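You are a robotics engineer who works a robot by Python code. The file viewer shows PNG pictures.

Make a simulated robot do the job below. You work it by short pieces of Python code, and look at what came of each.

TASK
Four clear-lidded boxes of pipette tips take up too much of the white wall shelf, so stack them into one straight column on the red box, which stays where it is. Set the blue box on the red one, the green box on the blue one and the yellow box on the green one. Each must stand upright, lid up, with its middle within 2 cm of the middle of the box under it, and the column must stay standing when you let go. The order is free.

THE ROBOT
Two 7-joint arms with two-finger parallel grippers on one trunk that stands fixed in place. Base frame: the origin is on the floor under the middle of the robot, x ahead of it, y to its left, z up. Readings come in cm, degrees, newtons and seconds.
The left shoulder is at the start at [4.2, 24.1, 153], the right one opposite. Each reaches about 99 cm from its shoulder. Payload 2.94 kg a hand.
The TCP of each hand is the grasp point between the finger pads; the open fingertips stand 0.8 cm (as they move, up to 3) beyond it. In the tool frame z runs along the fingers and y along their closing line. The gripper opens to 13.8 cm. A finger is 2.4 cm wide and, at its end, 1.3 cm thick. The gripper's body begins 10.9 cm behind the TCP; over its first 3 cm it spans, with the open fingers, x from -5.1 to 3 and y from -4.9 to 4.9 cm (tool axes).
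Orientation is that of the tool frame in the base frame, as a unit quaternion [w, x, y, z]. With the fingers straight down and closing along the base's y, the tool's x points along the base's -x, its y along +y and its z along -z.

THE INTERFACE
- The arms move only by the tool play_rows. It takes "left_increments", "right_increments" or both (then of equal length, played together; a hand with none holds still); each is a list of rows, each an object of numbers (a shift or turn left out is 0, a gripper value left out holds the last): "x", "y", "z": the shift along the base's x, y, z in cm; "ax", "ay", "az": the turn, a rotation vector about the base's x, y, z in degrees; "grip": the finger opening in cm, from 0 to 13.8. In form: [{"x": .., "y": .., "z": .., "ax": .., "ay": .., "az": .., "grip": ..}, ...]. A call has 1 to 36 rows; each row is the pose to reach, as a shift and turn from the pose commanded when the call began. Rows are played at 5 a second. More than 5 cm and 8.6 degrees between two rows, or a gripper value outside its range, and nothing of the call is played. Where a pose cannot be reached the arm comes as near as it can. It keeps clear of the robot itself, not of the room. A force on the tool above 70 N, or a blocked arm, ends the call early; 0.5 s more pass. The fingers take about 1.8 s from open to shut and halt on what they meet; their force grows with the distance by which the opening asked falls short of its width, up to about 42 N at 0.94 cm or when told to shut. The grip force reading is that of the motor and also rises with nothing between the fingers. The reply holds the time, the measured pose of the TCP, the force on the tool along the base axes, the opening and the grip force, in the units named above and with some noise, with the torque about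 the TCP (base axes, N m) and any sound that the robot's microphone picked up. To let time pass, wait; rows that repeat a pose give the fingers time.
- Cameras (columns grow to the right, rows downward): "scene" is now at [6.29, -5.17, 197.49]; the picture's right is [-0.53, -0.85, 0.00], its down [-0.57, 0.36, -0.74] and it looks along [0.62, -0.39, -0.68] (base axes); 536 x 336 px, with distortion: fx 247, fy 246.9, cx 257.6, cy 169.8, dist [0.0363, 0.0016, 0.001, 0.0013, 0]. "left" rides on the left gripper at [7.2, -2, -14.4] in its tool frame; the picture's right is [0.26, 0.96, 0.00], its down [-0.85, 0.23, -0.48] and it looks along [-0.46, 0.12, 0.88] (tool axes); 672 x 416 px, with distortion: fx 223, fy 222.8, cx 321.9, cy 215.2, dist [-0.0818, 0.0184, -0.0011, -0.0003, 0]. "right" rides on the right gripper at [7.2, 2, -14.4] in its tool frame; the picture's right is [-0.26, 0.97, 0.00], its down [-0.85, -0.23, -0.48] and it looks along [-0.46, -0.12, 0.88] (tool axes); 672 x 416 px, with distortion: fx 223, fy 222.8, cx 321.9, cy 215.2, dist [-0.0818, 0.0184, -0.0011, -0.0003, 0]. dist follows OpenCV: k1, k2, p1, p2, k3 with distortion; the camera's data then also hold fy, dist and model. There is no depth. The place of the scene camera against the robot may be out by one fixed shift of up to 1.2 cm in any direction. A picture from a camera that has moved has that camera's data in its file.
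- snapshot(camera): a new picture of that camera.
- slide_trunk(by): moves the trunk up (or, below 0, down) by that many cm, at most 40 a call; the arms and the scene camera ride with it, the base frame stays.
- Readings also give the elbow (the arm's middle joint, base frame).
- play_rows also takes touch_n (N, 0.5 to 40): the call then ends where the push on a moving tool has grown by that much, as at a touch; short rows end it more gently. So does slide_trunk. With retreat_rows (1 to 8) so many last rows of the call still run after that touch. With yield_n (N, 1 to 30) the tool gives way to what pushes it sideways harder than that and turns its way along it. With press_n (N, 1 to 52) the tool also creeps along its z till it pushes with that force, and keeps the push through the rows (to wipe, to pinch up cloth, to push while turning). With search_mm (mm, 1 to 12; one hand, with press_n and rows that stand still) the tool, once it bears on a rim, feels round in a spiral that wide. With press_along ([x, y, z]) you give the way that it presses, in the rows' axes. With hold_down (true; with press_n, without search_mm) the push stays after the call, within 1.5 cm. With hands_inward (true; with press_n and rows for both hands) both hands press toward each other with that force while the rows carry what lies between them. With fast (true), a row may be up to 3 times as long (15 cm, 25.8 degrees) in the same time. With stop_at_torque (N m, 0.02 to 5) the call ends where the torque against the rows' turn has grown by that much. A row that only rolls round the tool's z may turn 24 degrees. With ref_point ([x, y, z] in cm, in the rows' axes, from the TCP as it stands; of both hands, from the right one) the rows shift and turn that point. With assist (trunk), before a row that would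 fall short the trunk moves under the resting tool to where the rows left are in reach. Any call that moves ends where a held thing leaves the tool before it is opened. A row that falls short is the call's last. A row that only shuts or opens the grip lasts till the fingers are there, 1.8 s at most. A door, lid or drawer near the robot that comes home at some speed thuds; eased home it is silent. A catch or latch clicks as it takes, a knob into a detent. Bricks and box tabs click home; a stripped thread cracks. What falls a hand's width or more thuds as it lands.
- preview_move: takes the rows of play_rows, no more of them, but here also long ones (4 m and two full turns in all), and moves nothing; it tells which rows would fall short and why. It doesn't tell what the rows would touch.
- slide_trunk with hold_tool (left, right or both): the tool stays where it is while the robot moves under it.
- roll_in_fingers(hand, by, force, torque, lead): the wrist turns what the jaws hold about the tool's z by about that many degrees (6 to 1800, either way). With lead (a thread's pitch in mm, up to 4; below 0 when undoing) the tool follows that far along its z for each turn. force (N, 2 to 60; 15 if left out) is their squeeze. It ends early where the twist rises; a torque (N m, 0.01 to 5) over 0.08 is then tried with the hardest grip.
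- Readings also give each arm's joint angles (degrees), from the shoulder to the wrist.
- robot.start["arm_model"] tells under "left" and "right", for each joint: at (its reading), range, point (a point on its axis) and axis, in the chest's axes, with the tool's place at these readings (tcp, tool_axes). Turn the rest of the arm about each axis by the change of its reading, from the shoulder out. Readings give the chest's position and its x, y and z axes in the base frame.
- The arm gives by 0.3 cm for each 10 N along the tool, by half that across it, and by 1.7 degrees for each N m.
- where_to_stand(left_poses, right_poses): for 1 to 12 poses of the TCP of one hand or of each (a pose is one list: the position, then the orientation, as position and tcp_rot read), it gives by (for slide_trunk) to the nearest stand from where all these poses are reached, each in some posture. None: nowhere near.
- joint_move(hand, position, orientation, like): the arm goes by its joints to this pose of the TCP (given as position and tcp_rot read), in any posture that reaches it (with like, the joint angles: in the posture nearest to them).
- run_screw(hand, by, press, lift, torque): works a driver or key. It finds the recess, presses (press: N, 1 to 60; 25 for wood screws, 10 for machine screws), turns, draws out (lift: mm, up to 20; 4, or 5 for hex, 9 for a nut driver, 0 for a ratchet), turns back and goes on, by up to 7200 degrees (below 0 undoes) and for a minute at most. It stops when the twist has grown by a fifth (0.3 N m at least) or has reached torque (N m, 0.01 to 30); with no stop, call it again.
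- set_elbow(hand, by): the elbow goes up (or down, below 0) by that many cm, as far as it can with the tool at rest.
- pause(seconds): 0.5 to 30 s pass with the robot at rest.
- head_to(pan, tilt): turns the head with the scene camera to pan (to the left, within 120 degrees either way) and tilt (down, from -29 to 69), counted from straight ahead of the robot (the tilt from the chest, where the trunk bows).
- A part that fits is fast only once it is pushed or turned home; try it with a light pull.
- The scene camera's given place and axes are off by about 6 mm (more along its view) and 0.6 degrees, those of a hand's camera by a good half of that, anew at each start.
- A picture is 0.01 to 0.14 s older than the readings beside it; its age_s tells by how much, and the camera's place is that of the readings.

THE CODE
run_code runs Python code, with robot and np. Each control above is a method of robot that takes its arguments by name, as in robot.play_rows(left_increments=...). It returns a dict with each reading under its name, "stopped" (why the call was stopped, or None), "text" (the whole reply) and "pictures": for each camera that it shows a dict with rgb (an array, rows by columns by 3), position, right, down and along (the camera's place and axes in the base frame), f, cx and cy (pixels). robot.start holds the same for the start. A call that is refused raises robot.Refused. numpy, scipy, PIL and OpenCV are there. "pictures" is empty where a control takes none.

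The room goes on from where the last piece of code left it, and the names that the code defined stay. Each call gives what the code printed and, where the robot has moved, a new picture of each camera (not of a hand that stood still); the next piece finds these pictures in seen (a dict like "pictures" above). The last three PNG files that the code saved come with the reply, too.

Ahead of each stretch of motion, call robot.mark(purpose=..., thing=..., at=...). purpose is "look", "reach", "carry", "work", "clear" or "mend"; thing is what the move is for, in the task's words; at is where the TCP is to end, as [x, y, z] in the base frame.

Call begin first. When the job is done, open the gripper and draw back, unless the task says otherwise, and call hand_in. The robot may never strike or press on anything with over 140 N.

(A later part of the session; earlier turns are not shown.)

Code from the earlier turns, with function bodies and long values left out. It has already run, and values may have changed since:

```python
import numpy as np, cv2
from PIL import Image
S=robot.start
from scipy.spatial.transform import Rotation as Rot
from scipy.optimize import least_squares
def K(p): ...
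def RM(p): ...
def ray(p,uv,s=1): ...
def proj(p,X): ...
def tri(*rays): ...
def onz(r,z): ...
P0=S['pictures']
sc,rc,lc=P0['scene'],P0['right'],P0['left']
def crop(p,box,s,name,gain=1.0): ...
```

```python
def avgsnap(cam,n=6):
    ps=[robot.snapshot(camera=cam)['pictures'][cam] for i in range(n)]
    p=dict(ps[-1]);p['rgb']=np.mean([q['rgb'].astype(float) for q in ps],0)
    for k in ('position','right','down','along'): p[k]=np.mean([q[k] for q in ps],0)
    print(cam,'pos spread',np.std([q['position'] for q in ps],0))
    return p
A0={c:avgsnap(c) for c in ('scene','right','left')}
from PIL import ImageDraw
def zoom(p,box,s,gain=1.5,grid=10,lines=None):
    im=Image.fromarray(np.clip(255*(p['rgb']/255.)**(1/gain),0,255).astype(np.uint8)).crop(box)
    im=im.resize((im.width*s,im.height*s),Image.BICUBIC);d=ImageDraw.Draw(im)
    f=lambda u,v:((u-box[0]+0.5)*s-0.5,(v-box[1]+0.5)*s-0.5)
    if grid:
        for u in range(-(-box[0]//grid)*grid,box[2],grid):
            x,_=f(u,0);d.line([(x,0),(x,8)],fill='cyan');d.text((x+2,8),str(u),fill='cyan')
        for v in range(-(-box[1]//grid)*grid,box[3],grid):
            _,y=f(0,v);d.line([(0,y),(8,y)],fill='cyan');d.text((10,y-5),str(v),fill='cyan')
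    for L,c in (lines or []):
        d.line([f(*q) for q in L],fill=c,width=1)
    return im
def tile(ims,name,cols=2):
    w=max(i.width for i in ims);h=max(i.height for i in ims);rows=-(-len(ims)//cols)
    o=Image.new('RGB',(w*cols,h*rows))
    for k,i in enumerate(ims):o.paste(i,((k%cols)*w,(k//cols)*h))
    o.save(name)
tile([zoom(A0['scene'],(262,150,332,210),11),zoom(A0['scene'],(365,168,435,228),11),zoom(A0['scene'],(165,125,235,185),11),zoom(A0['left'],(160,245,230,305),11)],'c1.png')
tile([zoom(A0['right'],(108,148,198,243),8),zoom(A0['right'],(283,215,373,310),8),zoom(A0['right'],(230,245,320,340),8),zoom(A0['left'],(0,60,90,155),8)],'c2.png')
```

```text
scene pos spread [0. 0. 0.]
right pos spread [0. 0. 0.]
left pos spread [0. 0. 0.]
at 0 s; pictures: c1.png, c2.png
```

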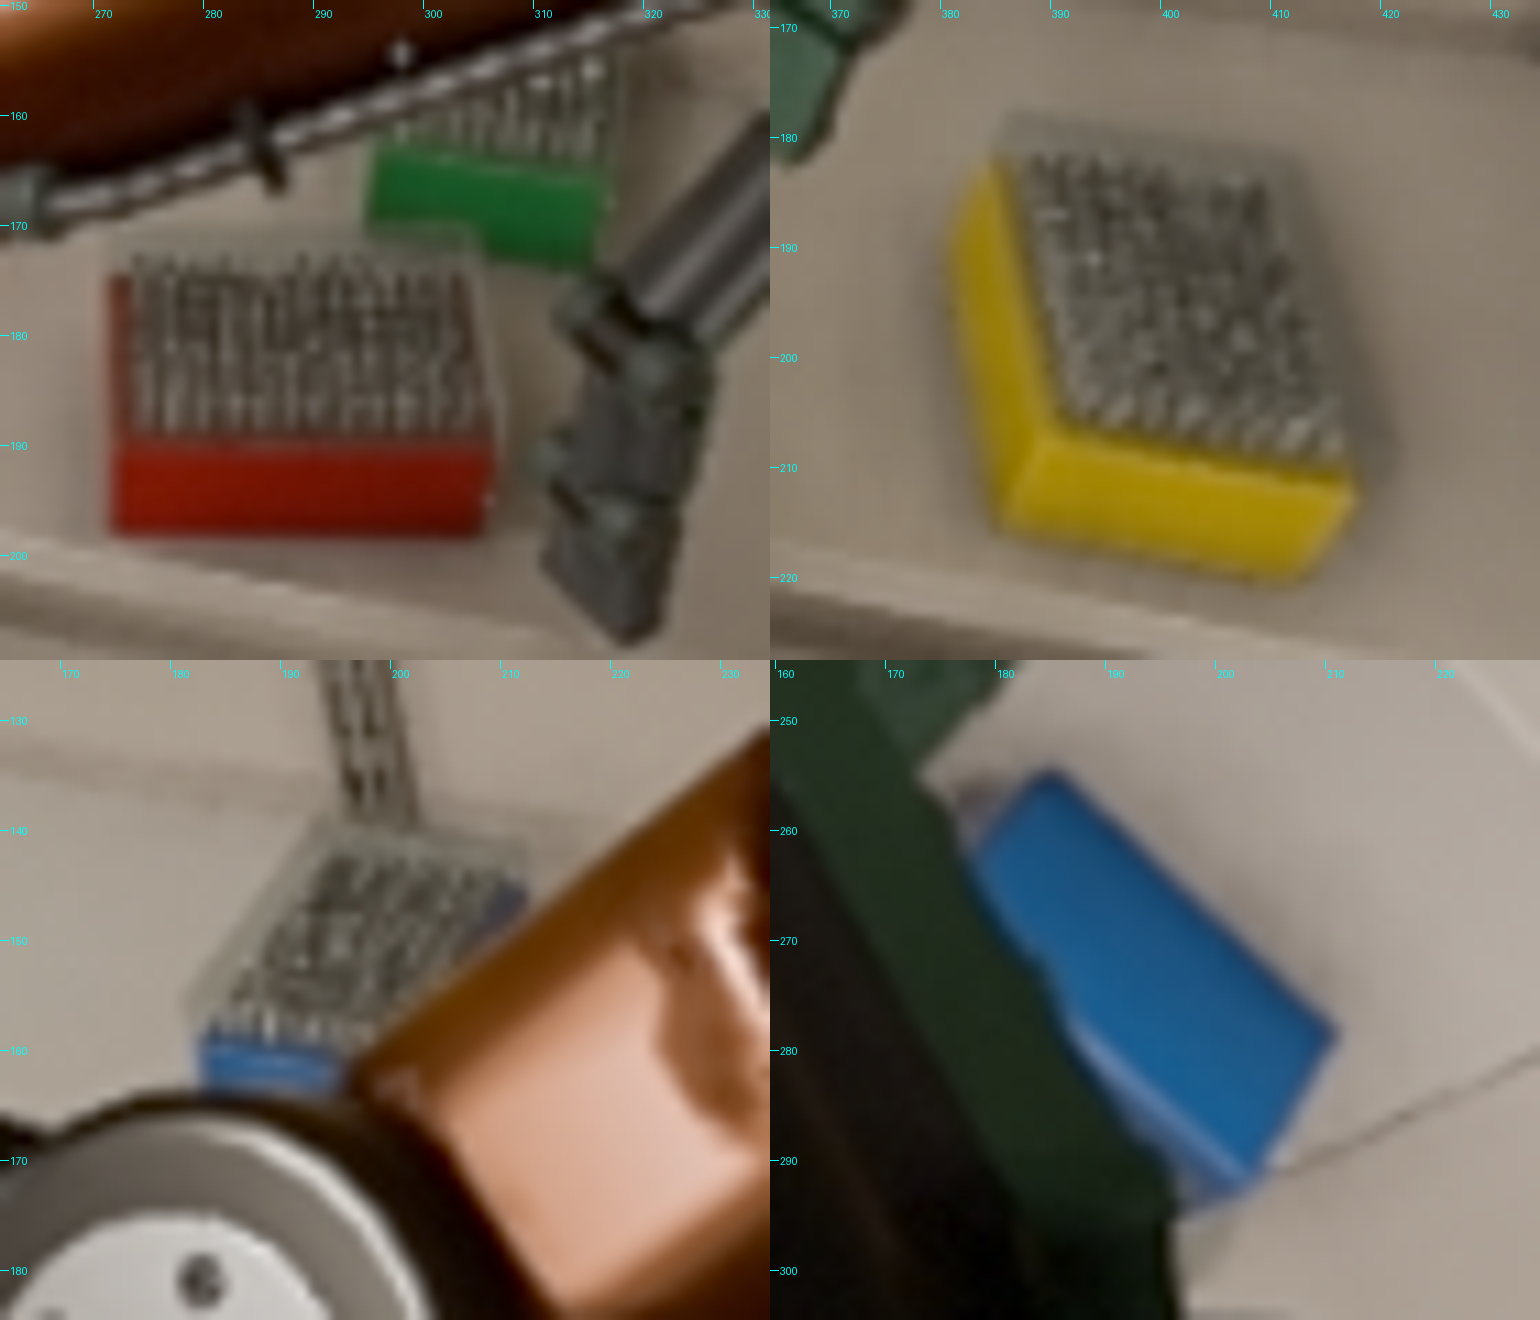

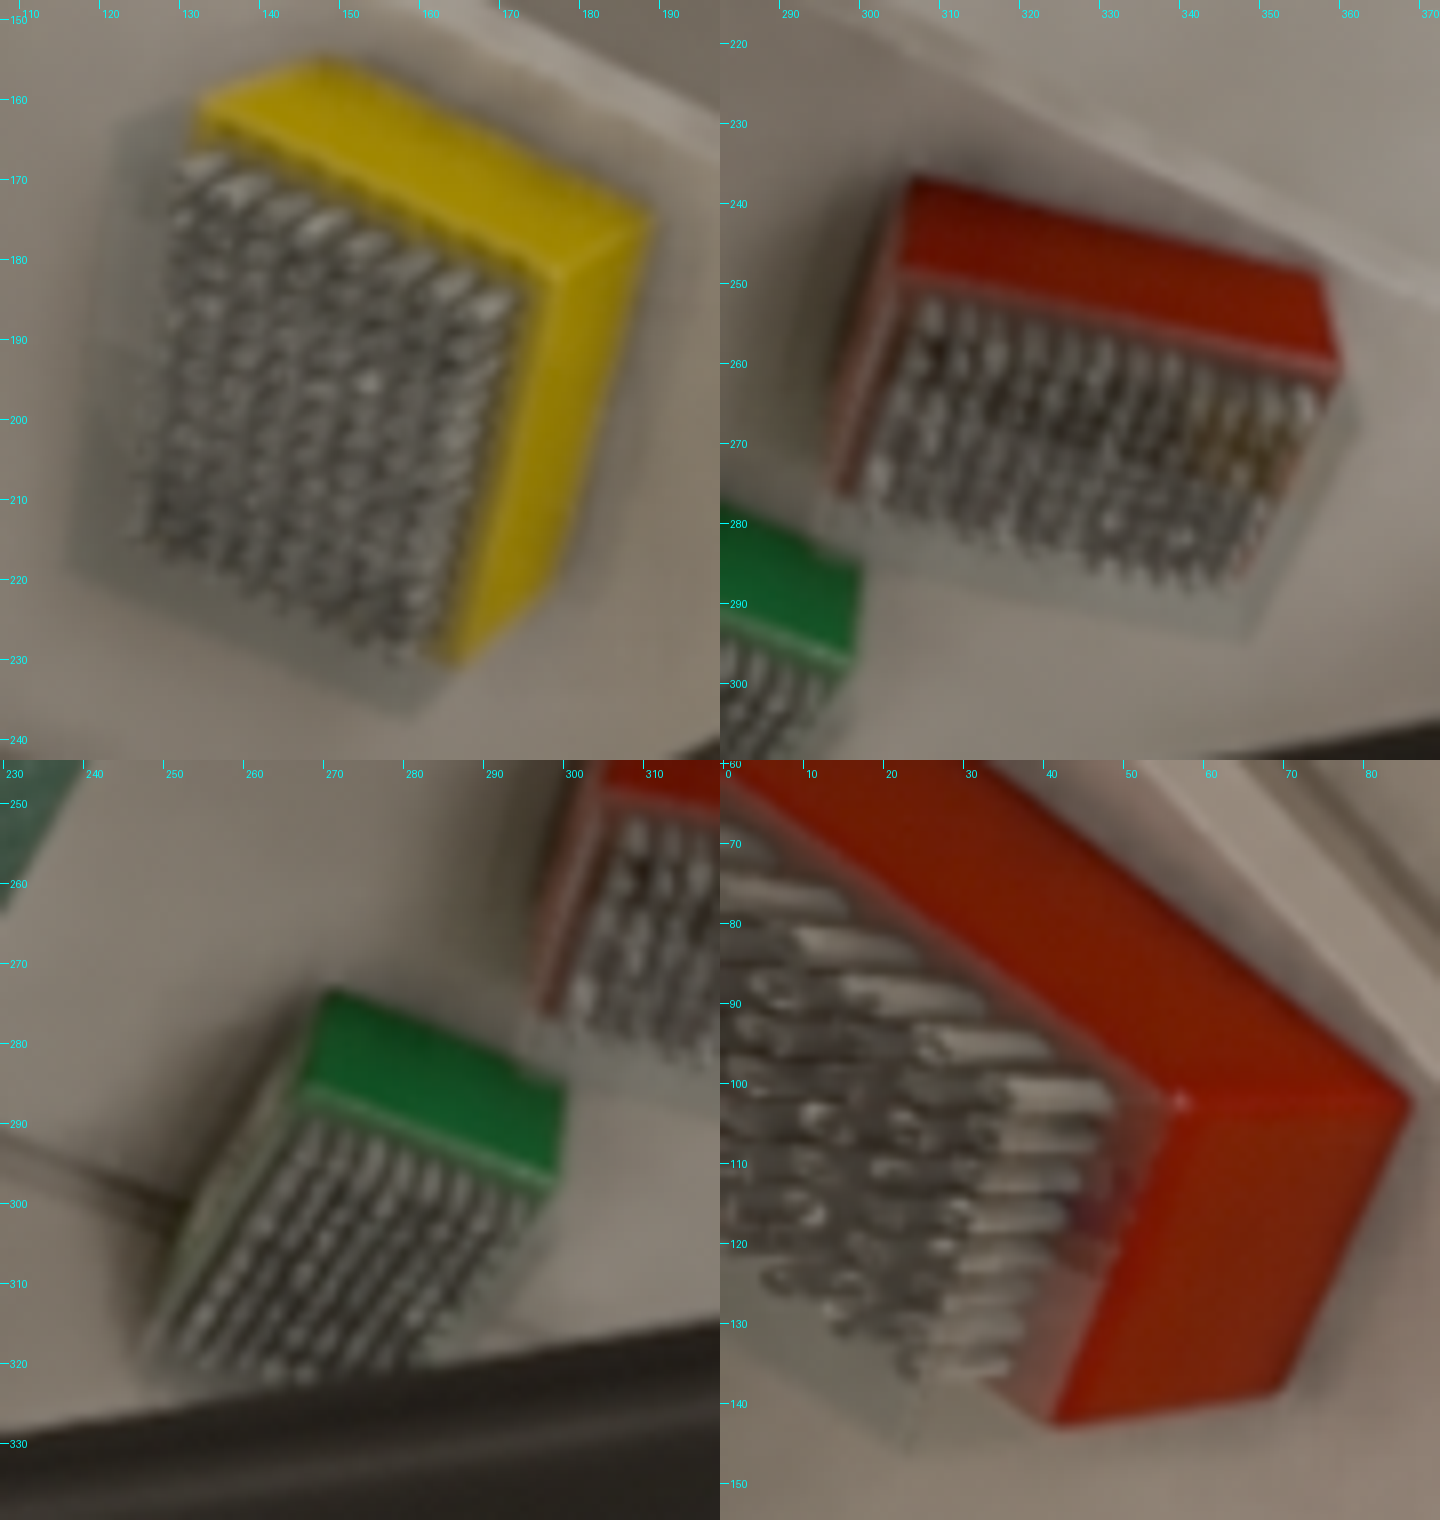

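```python
CN={'o':{'FL':(-1,1),'FR':(-1,-1),'BL':(1,1),'BR':(1,-1)},'r':{'FL':(1,1),'FR':(-1,1),'BL':(1,-1),'BR':(-1,-1)}}
OBS=[]  # cam name, pic, box, corner, uv, sigma
def add(cam,p,box,d,sig=0.6):
    for k,uv in d.items(): OBS.append((cam,p,box,k,np.array(uv,float),sig*(1.6 if k[2]=='2' else 1)))
add('scene',sc,'r',dict(FL0=(271.5,198.2),FR0=(305.5,198.3),FL1=(271.5,190.3),FR1=(306.7,190.5),BL1=(271.4,174.3),BR2=(304.6,170.2)))
add('scene',sc,'y',dict(FL0=(385.5,216.0),FR0=(412.8,220.5),FL1=(389.3,207.7),FR1=(418,211.6),BL1=(384.6,182),BL0=(380.7,189.5),BL2=(386,177.3),BR2=(413,181.3),FR2=(421.6,207.5)))
add('scene',sc,'g',dict(FL0=(294.5,170.5),FR0=(315.2,174.3),FL1=(295.5,162.8),FR1=(316.8,166)))
add('scene',sc,'b',dict(FL1=(182.3,160.2),BL2=(193.5,138.5),BR2=(212,141.3),FL2=(181,155.5),BR1=(212.5,145.5)))
add('right',rc,'y',dict(FR0=(148.5,154.3),FL0=(189.3,173.8),FR1=(132.3,160),FL1=(177.2,181.5),BL1=(164.5,231.5),BL0=(177,219.5),FR2=(121.5,164),BR2=(115.3,219),BL2=(158.8,237.5)))
add('right',rc,'r',dict(FR0=(306.5,236.3),FL0=(357.5,248.5),FR1=(304.5,248),FL1=(360.3,260.7),BR1=(297.3,276.7),FL2=(363,267.5),BL2=(348.5,295)))
add('right',rc,'g',dict(FR0=(270.5,272.7),FL0=(300.3,284.8),FR1=(267.3,285),FL1=(299,297.5),BR2=(246.5,322.5)))
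add('left',lc,'r',dict(FL0=(86.3,102.3),FL1=(57.2,102.2),BL1=(41,143.3),BL0=(69.8,138.6),BL2=(23.5,146.5)),1.0)
add('left',lc,'b',dict(FR0=(185.3,254),FL0=(211.3,278.3),FL1=(203,292.5)))
EDG=[('scene',sc,'f',u) for u in [(1455,718),(1100,650),(700,580)]]+[('right',rc,'f',u) for u in [(122,268),(560,487),(1000,700),(1300,848)]]+[('left',lc,'f',u) for u in [(0,25),(250,300),(745,815)]]
EDG=[(c,p,k,(np.array(u)+.5)/3-.5) for c,p,k,u in EDG]
CI={'scene':0,'right':1,'left':2};BI={'r':0,'g':1,'b':2,'y':3}
def corr(p,e):
    R=RM(p);q=dict(p);q['position']=np.array(p['position'])+R.T@e[3:]
    R2=Rot.from_rotvec(np.radians(e[:3])).as_matrix()@R
    q['right'],q['down'],q['along']=R2;return q
def corner(pose,dim,zs,k,kind):
    sa,sb=CN[kind][k[:2]];t=np.radians(pose[2]);a=np.array([np.cos(t),np.sin(t)]);b=np.array([-a[1],a[0]])
    xy=pose[:2]+a*sa*dim[0]/2+b*sb*dim[1]/2
    return np.array([*xy,zs+[0,dim[2],dim[3]][int(k[2])]])
def unpack(x): return x[:18].reshape(3,6),x[18],x[19:23],x[23:35].reshape(4,3),x[35:37]
def res(x):
    E,zs,dim,B,ed=unpack(x);r=[]
    for cam,p,box,k,uv,s in OBS:
        r+=list((proj(corr(p,E[CI[cam]]),corner(B[BI[box]],dim,zs,k,'r' if box=='r' else 'o'))[0]-uv)/s)
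    nn=np.array([np.cos(np.radians(ed[0])),np.sin(np.radians(ed[0]))])
    for cam,p,k,uv in EDG:
        r.append((onz(ray(corr(p,E[CI[cam]]),uv),zs)[:2]@nn-ed[1])/0.4)
    r+=list(E[0]/[.45,.45,.45,.7,.7,.9])+list(E[1]/[.3,.3,.3,.25,.25,.35])+list(E[2]/[.3,.3,.3,.25,.25,.35])
    return np.array(r)
x0=np.r_[np.zeros(18),130,12.2,8.5,4,6.3,53.5,-47.5,58,60,-62,-45,83,-32,-45,28,-76,-45,-45,65]
F=least_squares(res,x0,loss='soft_l1');X=F.x
sd=np.sqrt(np.diag(np.linalg.inv(F.jac.T@F.jac)))
for a,b in zip(unpack(X),unpack(sd)):print(a,'+-',b)
print(np.round(F.fun,1))
E,zs,dim,B,ed=unpack(X)
NN=np.array([np.cos(np.radians(ed[0])),np.sin(np.radians(ed[0])),0]);UU=np.array([-NN[1],NN[0],0])
for k,i in BI.items():print(k,'u,n',B[i,:2]@UU[:2],B[i,:2]@NN[:2])
scc=corr(sc,E[0])
for z in (170,171,172,173):print(z,[round(onz(ray(scc,u,3),z)@NN,1) for u in [(0,165),(392,210),(1000,270),(1608,320),(800,140),(1300,168),(1608,182)]])
print('wall',[round(onz(ray(scc,u,3),zs)@NN,1) for u in [(1362,533),(1200,508),(450,400)]], 'end u',onz(ray(scc,(1455,718),3),zs)@UU)
```

```text
[[ 0.02  0.74  0.17  0.08  0.33  0.59]
 [-0.08 -0.01 -0.15  0.02 -0.12 -0.33]
 [ 0.09  0.01  0.11 -0.09  0.12  0.13]] +- [[0.31 0.35 0.22 0.57 0.51 0.61]
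 [0.24 0.26 0.26 0.24 0.24 0.39]
 [0.27 0.27 0.26 0.25 0.26 0.34]]
129.88291952251487 +- 0.5833855917302718
[11.82  8.04  4.19  6.42] +- [0.17 0.12 0.09 0.13]
[[ 53.68 -46.87  58.47]
 [ 61.89 -62.6  -45.27]
 [ 86.91 -25.84 -45.3 ]
 [ 29.02 -74.31 -44.8 ]] +- [[0.4  0.38 0.5 ]
 [0.51 0.55 0.96]
 [0.79 0.31 1.07]
 [0.34 0.67 0.46]]
[-45.1   65.12] +- [0.36 0.44]
[ 0.6  0.6 -0.5  0.2  1.3  0.4  0.  -0.2 -0.2  0.2 -0.5 -0.4 -0.3 -0.7 -0.5 -0.3  0.8 -0.3  0.2  1.1 -0.2 -0.5 -0.2  0.5  0.7 -0.1 -0.5 -0.4 -0.3  0.2  0.2
  0.5 -0.1 -0.5  0.3  0.1  0.   0.1 -0.2 -0.2  0.3 -0.1 -0.3 -0.3 -0.1  0.2 -0.1 -0.3 -0.1 -0.2  0.2  0.2 -0.5  0.  -0.1 -0.1  0.9 -0.9 -0.5  1.8  0.4 -0.4
  0.5 -0.  -0.8 -0.3 -0.1  0.1  0.3  0.   1.2 -0.   0.3 -0.1 -1.7 -0.2 -0.9  0.4  0.1 -0.   0.4 -0.4  0.2 -0.2 -0.3  0.6  0.   0.6 -0.  -0.4 -0.2 -0.3 -0.
  0.2  0.5  0.3 -0.   0.5 -0.5 -0.2  0.2 -0.3 -0.2  0.1  0.  -0.2 -0.2  0.7  0.1 -0.3  0.1 -0.3  0.3 -0.6  2.  -0.9  0.   1.6  0.4  0.1  0.5  0.7 -0.3 -0.
 -0.5  0.1 -0.5 -0.9  0.3  0.   0.4 -0.3  0.5  0.4]
r u,n 4.937020317278431 71.08976238707159
g u,n -0.3491649963139051 88.02685881018391
b u,n 43.325672567551244 79.64357045288195
y u,n -31.897972614247266 73.1220469558256
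170 [np.float64(70.1), np.float64(69.8), np.float64(69.4), np.float64(68.8), np.float64(99.5), np.float64(99.2), np.float64(98.4)]
171 [np.float64(67.8), np.float64(67.5), np.float64(67.1), np.float64(66.6), np.float64(96.1), np.float64(95.8), np.float64(95.0)]
172 [np.float64(65.5), np.float64(65.2), np.float64(64.8), np.float64(64.3), np.float64(92.7), np.float64(92.4), np.float64(91.7)]
173 [np.float64(63.2), np.float64(62.9), np.float64(62.5), np.float64(62.1), np.float64(89.3), np.float64(89.0), np.float64(88.3)]
wall [np.float64(92.0), np.float64(92.6), np.float64(93.1)] end u -54.62569780570703
at 0 s; pictures: none, as the robot has not moved
```

```python
AM=S['arm_model'];CH=np.array(S['chest position']);CA=np.array(S['chest axes']).T
def fk(h,q,ch=None):
    m=AM[h];R=np.eye(3);t=np.zeros(3);pts=[];axs=[]
    for i in range(7):
        p=np.array(m['point'][i]);a=np.array(m['axis'][i]);a=a/np.linalg.norm(a)
        pts.append(R@p+t);axs.append(R@a)
        Ri=Rot.from_rotvec(a*np.radians(q[i]-m['at'][i])).as_matrix()
        t=t+R@(p-Ri@p);R=R@Ri
    c=CH if ch is None else ch
    return CA@(R@np.array(m['tcp'])+t)+c, CA@R@np.array(m['tool_axes']).T, np.array(pts)@CA.T+c, np.array(axs)@CA.T
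def ori(yaw,pitch):
    y,p=np.radians([yaw,pitch]);z=np.array([np.cos(y)*np.cos(p),np.sin(y)*np.cos(p),-np.sin(p)])
    yy=np.array([-np.sin(y),np.cos(y),0]);return np.c_[np.cross(yy,z),yy,z]
def quat(R): q=Rot.from_matrix(R).as_quat();return [float(q[3]),*map(float,q[:3])]
def q2R(q): return Rot.from_quat([*q[1:],q[0]]).as_matrix()
def ik(h,P,R,q0,ch=None,w=0.002):
    lo,hi=np.array(AM[h]['range']).T
    def f(q):
        p,r,_,_=fk(h,q,ch);return np.r_[p-P,30*Rot.from_matrix(r@R.T).as_rotvec(),w*(q-q0)]
    s=least_squares(f,np.clip(q0,lo+.1,hi-.1),bounds=(lo,hi));return s.x,np.linalg.norm(s.fun[:6])
def dirv(a): return np.array([np.cos(np.radians(a)),np.sin(np.radians(a)),0])
def un(p): p=np.array(p);return np.array([p@UU,p@NN,p[2]])
def xyz(u,n,z): return u*UU+n*NN+np.array([0,0,z])
def bc(k,z): return np.array([*B[BI[k],:2],z])
POS={'gpick':(bc('g',133.3)-2.5*dirv(-45),ori(-45,50)),
 'gplace':(bc('b',139.8)-2.5*dirv(-45),ori(-45,50)),
 'bpick':(bc('b',132.8)-1*dirv(-45),ori(-45,35)),
 'bplace':(bc('r',139.3)-1*dirv(-121.5),ori(-121.5,35)),
 'ypick':(bc('y',132.5)-1*dirv(-45),ori(-45,10)),
 'yplace':(bc('r',151.8)-1*dirv(-121.5),ori(-121.5,10)),
 'yplace+':(bc('r',151.8)-1*dirv(58.5),ori(58.5,10)),
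 'yplaceX':(bc('r',151.8)-1*dirv(-31.5),ori(-31.5,10)),}
q=np.array(S['right_joint angles'])
for k,(P,R) in POS.items():
    q1,e=ik('right',P,R,q);_,_,pts,ax=fk('right',q1)
    print(k,P,'q',q1.round(0),'err',round(e,2),'elbow',pts[3].round(0),un(pts[3]).round(0),'wrist',un(pts[5]).round(0),'ax6',ax[5])
    if k[-1] not in '+X': q=q1
def row(P,R,P0,R0,g=None):
    rv=np.degrees(Rot.from_matrix(R@R0.T).as_rotvec());d=np.array(P)-P0
    r=dict(zip(('x','y','z','ax','ay','az'),map(float,[*d,*rv])))
    if g is not None:r['grip']=float(g)
    return r
P0r=np.array(S['right_position']);R0r=q2R(S['right_tcp_rot'])
r=robot.preview_move(right_increments=[row(*POS[k],P0r,R0r) for k in ('gpick',)]);print(r)
```

```text
gpick [ 60.12 -60.83 133.3 ] q [ 90.  -3. 106. 111. 126.  66. 128.] err 0.0 elbow [ 40. -15. 148.] [ 18.  39. 148.] wrist [ -0.  69. 153.] ax6 [0.86 0.01 0.51]
gplace [ 85.14 -24.07 139.8 ] q [114. -17. 123.  81.  90.  44. 172.] err 6.98 elbow [ 34.  -3. 159.] [ 23.  26. 159.] wrist [ 35.  60. 158.] ax6 [0.64 0.75 0.17]
bpick [ 86.2  -25.13 132.8 ] q [112. -18. 139.  81.  90.  13. 172.] err 5.4 elbow [ 34.  -2. 157.] [ 23.  26. 157.] wrist [ 37.  57. 147.] ax6 [0.65 0.74 0.19]
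bplace [ 54.2  -46.02 139.3 ] q [126. -12. 147. 130. 114.   4. 172.] err 20.21 elbow [ 32.  -2. 165.] [ 21.  24. 165.] wrist [  8.  55. 151.] ax6 [ 0.92 -0.12  0.38]
ypick [ 28.31 -73.61 132.5 ] q [133.  81. 147. 134. 158.  90.  -3.] err 0.01 elbow [ 17. -54. 172.] [-26.  50. 172.] wrist [-32.  47. 137.] ax6 [-0.71 -0.7  -0.06]
yplace [ 54.2  -46.02 151.8 ] q [170. 107. 147. 144. 164. 115. -49.] err 46.39 elbow [  5. -60. 163.] [-39.  46. 163.] wrist [-17.  43. 136.] ax6 [-0.49 -0.41 -0.77]
yplace+ [ 53.15 -47.73 151.8 ] q [170.  91. 147.  98.  41.  70.  49.] err 3.34 elbow [  7. -56. 173.] [-35.  44. 173.] wrist [-23.  74. 157.] ax6 [ 0.6  -0.26  0.75]
yplaceX [ 52.82 -46.35 151.8 ] q [114. -23. 120. 144. 164.  67.  90.] err 3.34 elbow [ 32.   0. 157.] [ 23.  23. 157.] wrist [ -2.  47. 160.] ax6 [ 0.22 -0.13  0.97]
{'stopped': None, 'text': 'every row is in reach', 'every row is in reach': '', 'pictures': {}}
at 0 s; pictures: scene
```

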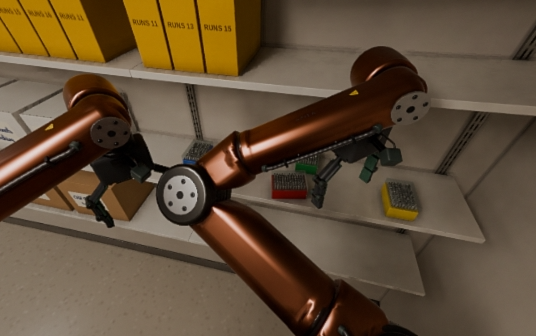

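```python
import time
def _rod(a,t):
    Kx=np.array([[0,-a[2],a[1]],[a[2],0,-a[0]],[-a[1],a[0],0]]);return np.eye(3)+np.sin(t)*Kx+(1-np.cos(t))*Kx@Kx
_M={h:(np.array(AM[h]['point']),np.array(AM[h]['axis'])/np.linalg.norm(AM[h]['axis'],axis=1)[:,None],np.array(AM[h]['at']),np.array(AM[h]['tcp']),np.array(AM[h]['tool_axes']).T) for h in AM}
def fk(h,q,ch=None):
    Pp,Ax,at,tcp,ta=_M[h];R=np.eye(3);t=np.zeros(3);pts=np.zeros((7,3));axs=np.zeros((7,3));d=np.radians(q-at)
    for i in range(7):
        pts[i]=R@Pp[i]+t;axs[i]=R@Ax[i];Ri=_rod(Ax[i],d[i]);t=t+R@(Pp[i]-Ri@Pp[i]);R=R@Ri
    c=CH if ch is None else ch
    return CA@(R@tcp+t)+c, CA@R@ta, pts@CA.T+c, axs@CA.T
def swivel(h,pts):
    s,e,w=pts[1],pts[3],pts[5];a=(w-s)/np.linalg.norm(w-s);dn=np.array([0,0,-1.]);dn=dn-a*(dn@a);dn/=np.linalg.norm(dn)
    out=np.cross(dn,a)*(1 if h=='right' else -1)  # outward
    return np.degrees(np.arctan2((e-s)@out,(e-s)@dn))   # 0 down, 90 out, -90 in
def jac(p,pts,axs): return np.r_[np.cross(axs,p-pts).T,30*axs.T]
def ikf(h,P,R,q0,ch=None,it=60,lim=True):
    lo,hi=np.array(AM[h]['range']).T;q=np.array(q0,float)
    for i in range(it):
        p,r,pts,axs=fk(h,q,ch);e=np.r_[P-p,30*Rot.from_matrix(R@r.T).as_rotvec()]
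        if np.linalg.norm(e)<0.02:break
        J=jac(p,pts,axs);dq=np.degrees(J.T@np.linalg.solve(J@J.T+1*np.eye(6),e))
        if lim:
            bad=((q<=lo)&(dq<0))|((q>=hi)&(dq>0))
            if bad.any(): J[:,bad]=0;dq=np.degrees(J.T@np.linalg.solve(J@J.T+1*np.eye(6),e))
        q=q+dq*min(1,25/max(1e-9,abs(dq).max()))
        if lim:q=np.clip(q,lo,hi)
    return q,np.linalg.norm(e)
rng=np.random.default_rng(0)
def allik(h,P,R,ch=None,n=80):
    lo,hi=np.array(AM[h]['range']).T;out=[]
    for i in range(n):
        q,e=ikf(h,P,R,rng.uniform(lo,hi),ch,40)
        if e<0.05:
            pts=fk(h,q,ch)[2];out.append((swivel(h,pts),q,pts))
    return sorted(out,key=lambda o:o[0])
def show(h,k,P,R,ch=None):
    sol=allik(h,P,R,ch);print(k,len(sol));seen_=set()
    for s,q,pts in sol:
        key=(int(s//25),q[5]>0,q[2]>0)
        if key in seen_:continue
        seen_.add(key);print('   sw %4d'%s,q.round(0),'elbow',un(pts[3]).round(0))
print('start swivel',swivel('right',fk('right',np.array(S['right_joint angles']))[2]),swivel('left',fk('left',np.array(S['left_joint angles']))[2]))
t=time.time()
for k,(P,R) in POS.items(): show('right',k,P,R)
print(time.time()-t)
```

```text
[ 107.   -6.  135.   29. -145.  -60.   55.] elbow [ 21.  34. 157.]
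   sw  -43 [ 89.  -5.  49.  25. -65. -78.  51.] elbow [ 19.  37. 150.]
   sw  -24 [ 84.  -0.  20.  28. -38. -85.  54.] elbow [ 18.  39. 149.]
   sw  -23 [  83.   -4.   48.   50.  120.   85. -151.] elbow [ 18.  38. 147.]
   sw    1 [  80.    3.   29.   47.  137.   90. -144.] elbow [ 16.  42. 146.]
   sw    7 [ 81.   9. -15.  35.  -5. -91.  62.] elbow [ 16.  42. 147.]
   sw   26 [  80.   11.   10.   42.  157.   93. -137.] elbow [ 14.  45. 148.]
   sw   42 [ 82.  19. -45.  43.  26. -93.  73.] elbow [ 12.  47. 149.]
   sw   51 [ 83.  22. -52.  45.  32. -92.  76.] elbow [ 12.  47. 150.]
   sw   70 [  86.   23.  -30.   33. -164.   89. -123.] elbow [ 11.  48. 153.]
   sw   80 [  89.   25.  -41.   31. -153.   87. -120.] elbow [ 11.  48. 155.]
   sw   91 [ 93.  29. -83.  51.  61. -84.  87.] elbow [ 10.  49. 156.]
   sw  104 [  96.   27.  -72.   26. -124.   80. -116.] elbow [ 11.  47. 158.]
   sw  106 [ 98.  30. -95.  52.  71. -79.  90.] elbow [ 10.  49. 159.]
   sw  126 [ 103.   26. -109.   24.  -88.   72. -114.] elbow [ 12.  46. 161.]
   sw  136 [ 108.   28. -118.   53.   91.  -68.   92.] elbow [ 11.  46. 164.]
   sw  150 [ 111.   25. -129.   52.  101.  -63.   91.] elbow [ 12.  44. 165.]
bpick 39
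   sw -135 [ 111.   -6.  142.   51.   17.   34. -122.] elbow [ 21.  33. 159.]
   sw -117 [ 107.  -13.  128.   57.   41.   34. -135.] elbow [ 22.  30. 156.]
   sw  -97 [ 102.  -15.  136.   44. -164.  -38.   72.] elbow [ 22.  30. 152.]
   sw  -95 [ 100.  -18.  109.   60.   65.   39. -146.] elbow [ 23.  29. 151.]
   sw  -70 [  89.  -18.   97.   38. -124.  -49.   61.] elbow [ 21.  30. 146.]
   sw  -35 [ 74. -12.  42.  35. -76. -65.  58.] elbow [ 19.  34. 141.]
   sw  -23 [ 71.  -8.  25.  36. -61. -70.  60.] elbow [ 18.  36. 139.]
   sw  -18 [  69.   -9.   36.   60.  119.   72. -144.] elbow [ 17.  36. 138.]
   sw    0 [ 68.   1.  -4.  40. -35. -78.  65.] elbow [ 15.  39. 138.]
   sw   25 [ 68.  11. -30.  45. -11. -84.  74.] elbow [ 12.  43. 139.]
   sw   43 [  69.   15.  -13.   51.  163.   86. -123.] elbow [ 10.  46. 141.]
   sw   60 [ 74.  22. -61.  52.  18. -86.  88.] elbow [  9.  48. 144.]
   sw   82 [  79.   25.  -49.   44. -164.   83. -106.] elbow [  9.  49. 148.]
   sw   87 [ 83.  28. -84.  56.  38. -82.  99.] elbow [  8.  50. 149.]
   sw  107 [  91.   30. -101.   59.   51.  -76.  106.] elbow [  9.  50. 154.]
   sw  127 [  97.   26. -102.   37. -118.   69.  -94.] elbow [ 11.  47. 157.]
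   sw  132 [ 101.   27. -122.   61.   68.  -67.  113.] elbow [ 11.  48. 159.]
   sw  165 [ 110.   18. -147.   61.   89.  -53.  117.] elbow [ 14.  42. 163.]
bplace 37
   sw -135 [121.   4. 143.  75.   0.  74. -81.] elbow [ 17.  35. 168.]
   sw -107 [111.  -9. 118.  80.  25.  76. -99.] elbow [ 21.  31. 160.]
   sw  -83 [  97.  -15.   94.   84.   43.   83. -112.] elbow [ 22.  31. 151.]
   sw  -49 [  76.  -12.   69.   65. -114. -101.   78.] elbow [ 18.  35. 141.]
   sw  -28 [  64.   -5.   39.   87.   76.  114. -130.] elbow [ 14.  38. 135.]
   sw  130 [ 107.   55. -118.   87.  101. -115.  161.] elbow [ -5.  54. 167.]
   sw  130 [ 107.   53. -120.   64.  -88.  115.  -44.] elbow [ -4.  54. 166.]
   sw  151 [ 117.   45. -147.   64.  -68.  102.  -46.] elbow [  0.  50. 171.]
   sw  153 [ 119.   46. -140.   86.  114. -101.  156.] elbow [  0.  49. 172.]
ypick 57
   sw -178 [ 143.   86.  122.  122.  -38.  -85. -171.] elbow [-31.  47. 172.]
   sw -177 [ -36.  136.  -58.  126.  -34.  -83. -169.] elbow [-30.  46. 172.]
   sw -170 [135.  82. 146. 134. 158.  89.  -5.] elbow [-27.  49. 172.]
   sw -169 [-43. 140. -33. 136. 164.  86.  -2.] elbow [-26.  48. 172.]
   sw -158 [ 119.   73.  132.  125.  -30.  -94. -155.] elbow [-22.  52. 170.]
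   sw -112 [  88.   41.  127.  131.   -7. -105. -113.] elbow [ -3.  56. 155.]
   sw  -82 [  71.   23.  141.  129. -160.  102.   75.] elbow [  3.  51. 140.]
   sw  -69 [ 60.  14. 111. 136.  15. -98. -72.] elbow [  3.  48. 133.]
   sw  -48 [  46.    8.  121.  127. -145.   89.  106.] elbow [ -0.  41. 124.]
   sw  -26 [ 24.   1.  83. 138.  23. -78. -35.] elbow [ -7.  33. 116.]
   sw  -23 [ 21.   1.  80. 138.  23. -76. -32.] elbow [ -8.  31. 116.]
   sw   13 [-11.   8.  54. 137.  16. -56.   2.] elbow [-26.  20. 114.]
   sw   25 [-20.  14.  47. 135.  11. -50.  16.] elbow [-32.  18. 116.]
   sw   41 [ -30.   22.   61.  126. -145.   44. -172.] elbow [-40.  17. 121.]
   sw   52 [ -37.   28.   57.  127. -151.   40. -157.] elbow [-44.  16. 125.]
   sw   56 [-41.  32.  33. 131. -10. -40.  59.] elbow [-46.  16. 127.]
   sw   77 [-54.  46.  28. 127. -26. -40.  90.] elbow [-52.  18. 137.]
   sw  125 [  87.  142. -147.  123.  -49.  -53.  146.] elbow [-50.  28. 160.]
   sw  127 [  86.  143. -127.  136.  158.   54.  -57.] elbow [-50.  28. 161.]
   sw  151 [  46.  130. -101.  138.  155.   67.  -36.] elbow [-44.  36. 169.]
   sw  152 [  39.  128. -115.  126.  -45.  -68.  167.] elbow [-43.  37. 169.]
   sw  171 [168.  91. 124. 133. 155.  80. -19.] elbow [-36.  44. 172.]
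yplace 33
   sw -134 [121.   3. 144.  63. -24.  90. -79.] elbow [ 18.  34. 167.]
   sw -119 [117.  -4. 128.  66. -10.  87. -87.] elbow [ 20.  32. 164.]
   sw -113 [116.  -6. 147.  72. 163. -86. 112.] elbow [ 21.  31. 162.]
   sw  -93 [ 105.  -13.  101.   71.   12.   85. -102.] elbow [ 22.  31. 156.]
   sw  -63 [  86.  -15.   69.   76.   34.   91. -119.] elbow [ 21.  32. 146.]
   sw  -44 [  76.  -11.   49.   78.   46.   98. -128.] elbow [ 19.  35. 141.]
   sw  -41 [  76.   -9.   64.   60. -136. -100.   73.] elbow [ 18.  36. 141.]
   sw  -18 [  65.   -0.   26.   79.   61.  111. -138.] elbow [ 14.  40. 137.]
   sw  -14 [  66.    2.   33.   57. -111. -113.   65.] elbow [ 13.  41. 137.]
yplace+ 56
   sw -166 [131.  57. 145.  95.  75. 107.  32.] elbow [-12.  49. 177.]
   sw -161 [ 128.   56.  147.   72.  -95. -111. -126.] elbow [-11.  50. 175.]
   sw   -6 [  38.   39.   53.   96.   98. -115.  -29.] elbow [-16.  52. 131.]
   sw   -6 [ 39.  41.  51.  73. -92. 115. 127.] elbow [-16.  53. 132.]
   sw    0 [ 35.  44.  46.  73. -85. 110. 127.] elbow [-18.  52. 132.]
   sw    2 [  33.   43.   49.   96.  103. -108.  -30.] elbow [-19.  52. 131.]
   sw   31 [ 20.  58.  37.  94. 119. -89. -37.] elbow [-30.  50. 135.]
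   sw   51 [ 13.  71.  13.  75. -40.  78. 112.] elbow [-35.  50. 140.]
   sw   59 [  9.  75.  27.  91. 138. -74. -50.] elbow [-37.  49. 142.]
   sw   78 [  4.  88.  -2.  80. -14.  68.  96.] elbow [-39.  48. 149.]
   sw   87 [  2.  92.  15.  86. 162. -66. -67.] elbow [-40.  48. 152.]
   sw  101 [  4. 102. -20.  84.  10.  66.  79.] elbow [-40.  47. 158.]
   sw  114 [-66. 113.  40.  83.  23.  68.  69.] elbow [-38.  47. 163.]
   sw  122 [ -50.  115.   40.   76. -164.  -69.  -92.] elbow [-36.  47. 165.]
   sw  125 [ -42.  117.   30.   75. -161.  -70.  -94.] elbow [-36.  47. 166.]
   sw  125 [-32. 118.  -1.  87.  33.  70.  63.] elbow [-36.  47. 166.]
   sw  164 [-37. 143. -22.  90.  61.  88.  44.] elbow [-24.  46. 174.]
yplaceX 34
   sw -156 [ 153.   18.  146.  141.   -9.  -57. -147.] elbow [  4.  27. 186.]
   sw -127 [ 141.   -6.  132.  139.  -21.  -56. -113.] elbow [ 16.  22. 175.]
   sw -104 [125. -21. 114. 139. -28. -60. -88.] elbow [ 22.  20. 164.]
   sw  -49 [ 62. -22.  45. 137. -35. -79. -34.] elbow [ 17.  27. 133.]
   sw   -5 [ 35.   9.  13. 138. -25. -95.   6.] elbow [ -1.  39. 122.]
   sw    9 [ 30.  22.   6. 139. -19. -98.  20.] elbow [ -9.  43. 122.]
   sw   26 [  26.   36.   -1.  140.  -12. -100.   36.] elbow [-17.  47. 125.]
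   sw   55 [ 21.  63. -10. 142.  -0. -99.  65.] elbow [-29.  51. 136.]
   sw   85 [ 24.  90. -25. 144.   9. -92.  93.] elbow [-36.  51. 151.]
   sw  107 [-66. 116.  56. 140.  12. -83. 113.] elbow [-36.  47. 164.]
   sw  107 [ 104.  104.  -91.  139. -150.   84.  -85.] elbow [-35.  49. 165.]
   sw  110 [ -63.  117.   76.  131. -148.   82.  -84.] elbow [-35.  47. 166.]
   sw  137 [ -13.  137.   18.  133. -142.   70.  -62.] elbow [-29.  42. 177.]
   sw  139 [-10. 141. -10. 143.  14. -70. 141.] elbow [-29.  41. 178.]
11.281724691390991
at 0 s; pictures: none, as the robot has not moved
```

```python
def body(h,q,ch=None,gap=13.8):
    p,R,pts,ax=fk(h,q,ch);a5=ax[4];fe=pts[4]+a5*((pts[5]-pts[4])@a5)   # forearm end
    off=(fe-pts[5])/np.linalg.norm(fe-pts[5]);T=lambda x,y,z:p+R@np.array([x,y,z]);sy=2 if h=='right' else -2
    fs=pts[4]+a5*((pts[3]-pts[4])@a5)
    C={'upper':(pts[1],pts[3],5.5),'elbow':(pts[3],fs,7),'fore':(fs,fe,4.3),'wr':(fe,pts[5],5.2),'neck':(pts[5],T(0,0,-17),4.8),
       'cam':(T(7.2,sy,-14.4),T(8.3,sy*1.1,-16.5),2.0)}
    for i,(x,y) in enumerate([(-4.1,3.9),(-4.1,-3.9),(2,3.9),(2,-3.9)]):C['b%d'%i]=(T(x,y,-11.6),T(x,y,-17),1.2)
    for s in (1,-1):
        C['f%d'%s]=(T(0,s*(gap/2+.7),0),T(0,s*(gap/2+1),-6.5),1.2);C['k%d'%s]=(T(0,s*(gap/2+1),-6.5),T(0,s*3.5,-12),1.3)
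    return C
def draw_body(p,C):
    L=[]
    for k,(a,b,r) in C.items():
        for c in (a,b):
            v=c-p['position'];d=np.linalg.norm(v);v/=d
            if v@p['along']<0.3:continue
            e1=np.cross(v,[0,0,1]);e1/=np.linalg.norm(e1);e2=np.cross(v,e1);t=np.linspace(0,2*np.pi,25)[:,None]
            L.append((proj(p,c+r*(np.cos(t)*e1+np.sin(t)*e2)),'lime'))
    return L
L=draw_body(scc,body('right',np.array(S['right_joint angles'])))+draw_body(scc,body('left',np.array(S['left_joint angles'])))
zoom(A0['scene'],(0,0,536,336),3,1.5,0,L).save('c1.png')
rcc=corr(rc,E[1]);print('side wall floor',[un(onz(ray(rcc,u,3),0)).round(0) for u in [(820,0),(690,350)]])
def flip(R): return R@np.diag([-1,-1,1.])
def show(h,k,P,R,ch=None,rng_=(-130,130),br=None):
    sol=allik(h,P,R,ch,100);print(k,len(sol));seen_=set()
    for s,q,pts in sol:
        key=(int(s//40),q[5]>0)
        if key in seen_ or not rng_[0]<s<rng_[1] or (br and q[5]*br<0):continue
        seen_.add(key);print('   sw %4d'%s,q.round(0),'elbow',un(pts[3]).round(0))
show('left','bpick30',bc('b',132.8)-2*dirv(-45),ori(-45,30))
show('left','bplace30',bc('r',139.3)-2*dirv(-45),ori(-45,30))
show('right','gpick',*POS['gpick'])
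show('right','gstack',bc('r',146.3)-2.5*dirv(-45),ori(-45,50))
show('right','ypick35',bc('y',132.8)-1*dirv(-45),ori(-45,35))
show('right','ystack35',bc('r',152)-1*dirv(-45),ori(-45,35))
print('start swivel',swivel('right',fk('right',np.array(S['right_joint angles']))[2]),swivel('left',fk('left',np.array(S['left_joint angles']))[2]))
```

```text
side wall floor [array([-64.,  11.,   0.]), array([-64.,  86.,   0.])]
bpick30 0
bplace30 44
   sw   35 [ 71. -23. -52.  71.   8. -68.  47.] elbow [ 23.  20. 137.]
   sw   58 [ 81. -14. -64.  74.  19. -65.  61.] elbow [ 27.  21. 142.]
   sw   63 [  83.  -14.  -45.   65. -157.   64. -141.] elbow [ 28.  22. 144.]
   sw   83 [ 95.  -7. -78.  76.  30. -58.  77.] elbow [ 30.  22. 150.]
   sw   89 [  97.   -8.  -62.   62. -141.   56. -126.] elbow [ 30.  22. 152.]
   sw  120 [ 116.   -3. -100.   78.   40.  -42.  102.] elbow [ 28.  21. 162.]
gpick 70
   sw -124 [118.  13. 142. 110. 123.  32. 102.] elbow [ 14.  40. 168.]
   sw -115 [112.   9. 128.  89. -85. -39. -38.] elbow [ 16.  40. 164.]
   sw  -79 [ 89.  -3. 105. 111. 126.  66. 128.] elbow [ 18.  39. 148.]
   sw  -70 [ 81.  -3.  84.  92. -59. -73. -25.] elbow [ 17.  40. 144.]
   sw  -39 [ 59.   2.  70. 109. 141.  92. 150.] elbow [  9.  42. 132.]
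   sw  -39 [ 58.   4.  53.  94. -40. -92.  -8.] elbow [  9.  42. 132.]
   sw    4 [  36.   27.   19.   99.   -5. -106.   24.] elbow [ -9.  48. 126.]
   sw   43 [  28.   53.   16.   95. -157.  101. -146.] elbow [-24.  52. 134.]
   sw   44 [  27.   55.   -3.  105.   27. -101.   56.] elbow [-25.  52. 134.]
   sw   80 [  34.   80.  -18.   91. -129.   83. -123.] elbow [-31.  54. 148.]
   sw   81 [ 33.  82. -30. 109.  47. -83.  79.] elbow [-32.  53. 148.]
   sw  120 [ 114.   91. -136.  111.   56.  -54.   99.] elbow [-29.  52. 167.]
   sw  126 [ -66.  131.   50.   82.  -99.   51. -109.] elbow [-27.  50. 166.]
gstack 66
   sw -129 [ 148.   -1.  147.  113. -115.  -28.  -18.] elbow [ 14.  21. 179.]
   sw  -93 [121. -20. 109. 113. -89. -62. -29.] elbow [ 22.  22. 162.]
   sw  -67 [ 94. -23.  81. 135. 108.  86. 134.] elbow [ 23.  26. 149.]
   sw  -63 [ 90. -20.  69. 113. -75. -90. -24.] elbow [ 22.  28. 147.]
   sw  -37 [ 68. -10.  52. 134. 117. 112. 144.] elbow [ 17.  35. 137.]
   sw  -37 [  69.   -9.   41.  114.  -60. -112.  -14.] elbow [ 17.  36. 137.]
   sw   74 [  52.   79.  -17.  113. -122.  114. -108.] elbow [-27.  55. 152.]
   sw   75 [  50.   81.  -26.  133.   62. -114.   94.] elbow [-28.  55. 152.]
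   sw   82 [  56.   87.  -35.  133.   66. -108.   97.] elbow [-29.  54. 155.]
   sw   83 [  60.   86.  -30.  113. -116.  107. -104.] elbow [-28.  55. 157.]
   sw  120 [-29. 130.  37. 129.  79. -75. 105.] elbow [-30.  45. 173.]
   sw  122 [ 151.   85. -146.  112.  -97.   71.  -92.] elbow [-28.  46. 176.]
ypick35 70
   sw -128 [ 112.   46.  116.  122.  -47.  -74. -117.] elbow [ -5.  52. 169.]
   sw -118 [ 104.   41.  114.  123.  -44.  -81. -110.] elbow [ -2.  53. 165.]
   sw  -91 [ 85.  29. 127. 136. 157.  95.  71.] elbow [  3.  53. 150.]
   sw  -78 [ 75.  25. 122. 135. 162. 101.  82.] elbow [  3.  52. 143.]
   sw  -60 [  58.   20.   91.  128.  -18. -106.  -60.] elbow [  0.  50. 134.]
   sw  -37 [  38.   17.   79.  131.   -4. -109.  -38.] elbow [ -6.  45. 124.]
   sw  -16 [  22.   19.   92.  129. -163.  107.  142.] elbow [-16.  39. 119.]
   sw   17 [ -8.  28.  54. 136.  23. -94.  14.] elbow [-33.  30. 119.]
   sw   38 [ -22.   37.   68.  123. -138.   83. -170.] elbow [-42.  27. 124.]
   sw   57 [ -37.   46.   63.  122. -133.   72. -156.] elbow [-49.  25. 132.]
   sw   57 [-40.  46.  45. 136.  30. -72.  45.] elbow [-49.  24. 132.]
   sw   82 [-61.  59.  45. 134.  26. -56.  67.] elbow [-54.  23. 145.]
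   sw   89 [ -65.   63.   63.  121. -130.   52. -132.] elbow [-54.  24. 149.]
   sw  121 [  75.  145. -102.  124. -137.   31. -103.] elbow [-49.  26. 166.]
ystack35 70
   sw -129 [ 152.   -4.  147.  116. -103.  -16.  -30.] elbow [ 13.  18. 180.]
   sw -121 [150. -10. 147. 136. 132.  24.  98.] elbow [ 16.  16. 177.]
   sw -105 [136. -18. 123. 117. -87. -39. -35.] elbow [ 20.  18. 169.]
   sw  -56 [ 85. -21.  58. 118. -69. -84. -24.] elbow [ 22.  28. 145.]
   sw  -50 [ 79. -20.  62. 138. 120.  90. 139.] elbow [ 21.  29. 142.]
   sw  -38 [ 70. -14.  52. 137. 123.  99. 143.] elbow [ 18.  33. 138.]
   sw  -36 [  69.  -10.   38.  118.  -59. -101.  -15.] elbow [ 17.  35. 138.]
   sw   77 [  54.   82.  -31.  135.   48. -115.   92.] elbow [-28.  55. 153.]
   sw   77 [  56.   81.  -17.  119. -132.  115. -110.] elbow [-27.  55. 154.]
   sw   83 [  60.   87.  -39.  136.   51. -110.   96.] elbow [-29.  54. 156.]
   sw   85 [  64.   87.  -30.  118. -127.  109. -104.] elbow [-28.  54. 158.]
   sw  123 [ 155.   85. -144.  117. -110.   77.  -85.] elbow [-28.  45. 177.]
start swivel -79.94187389722926 89.44642078136235
at 0 s; pictures: c1.png
```

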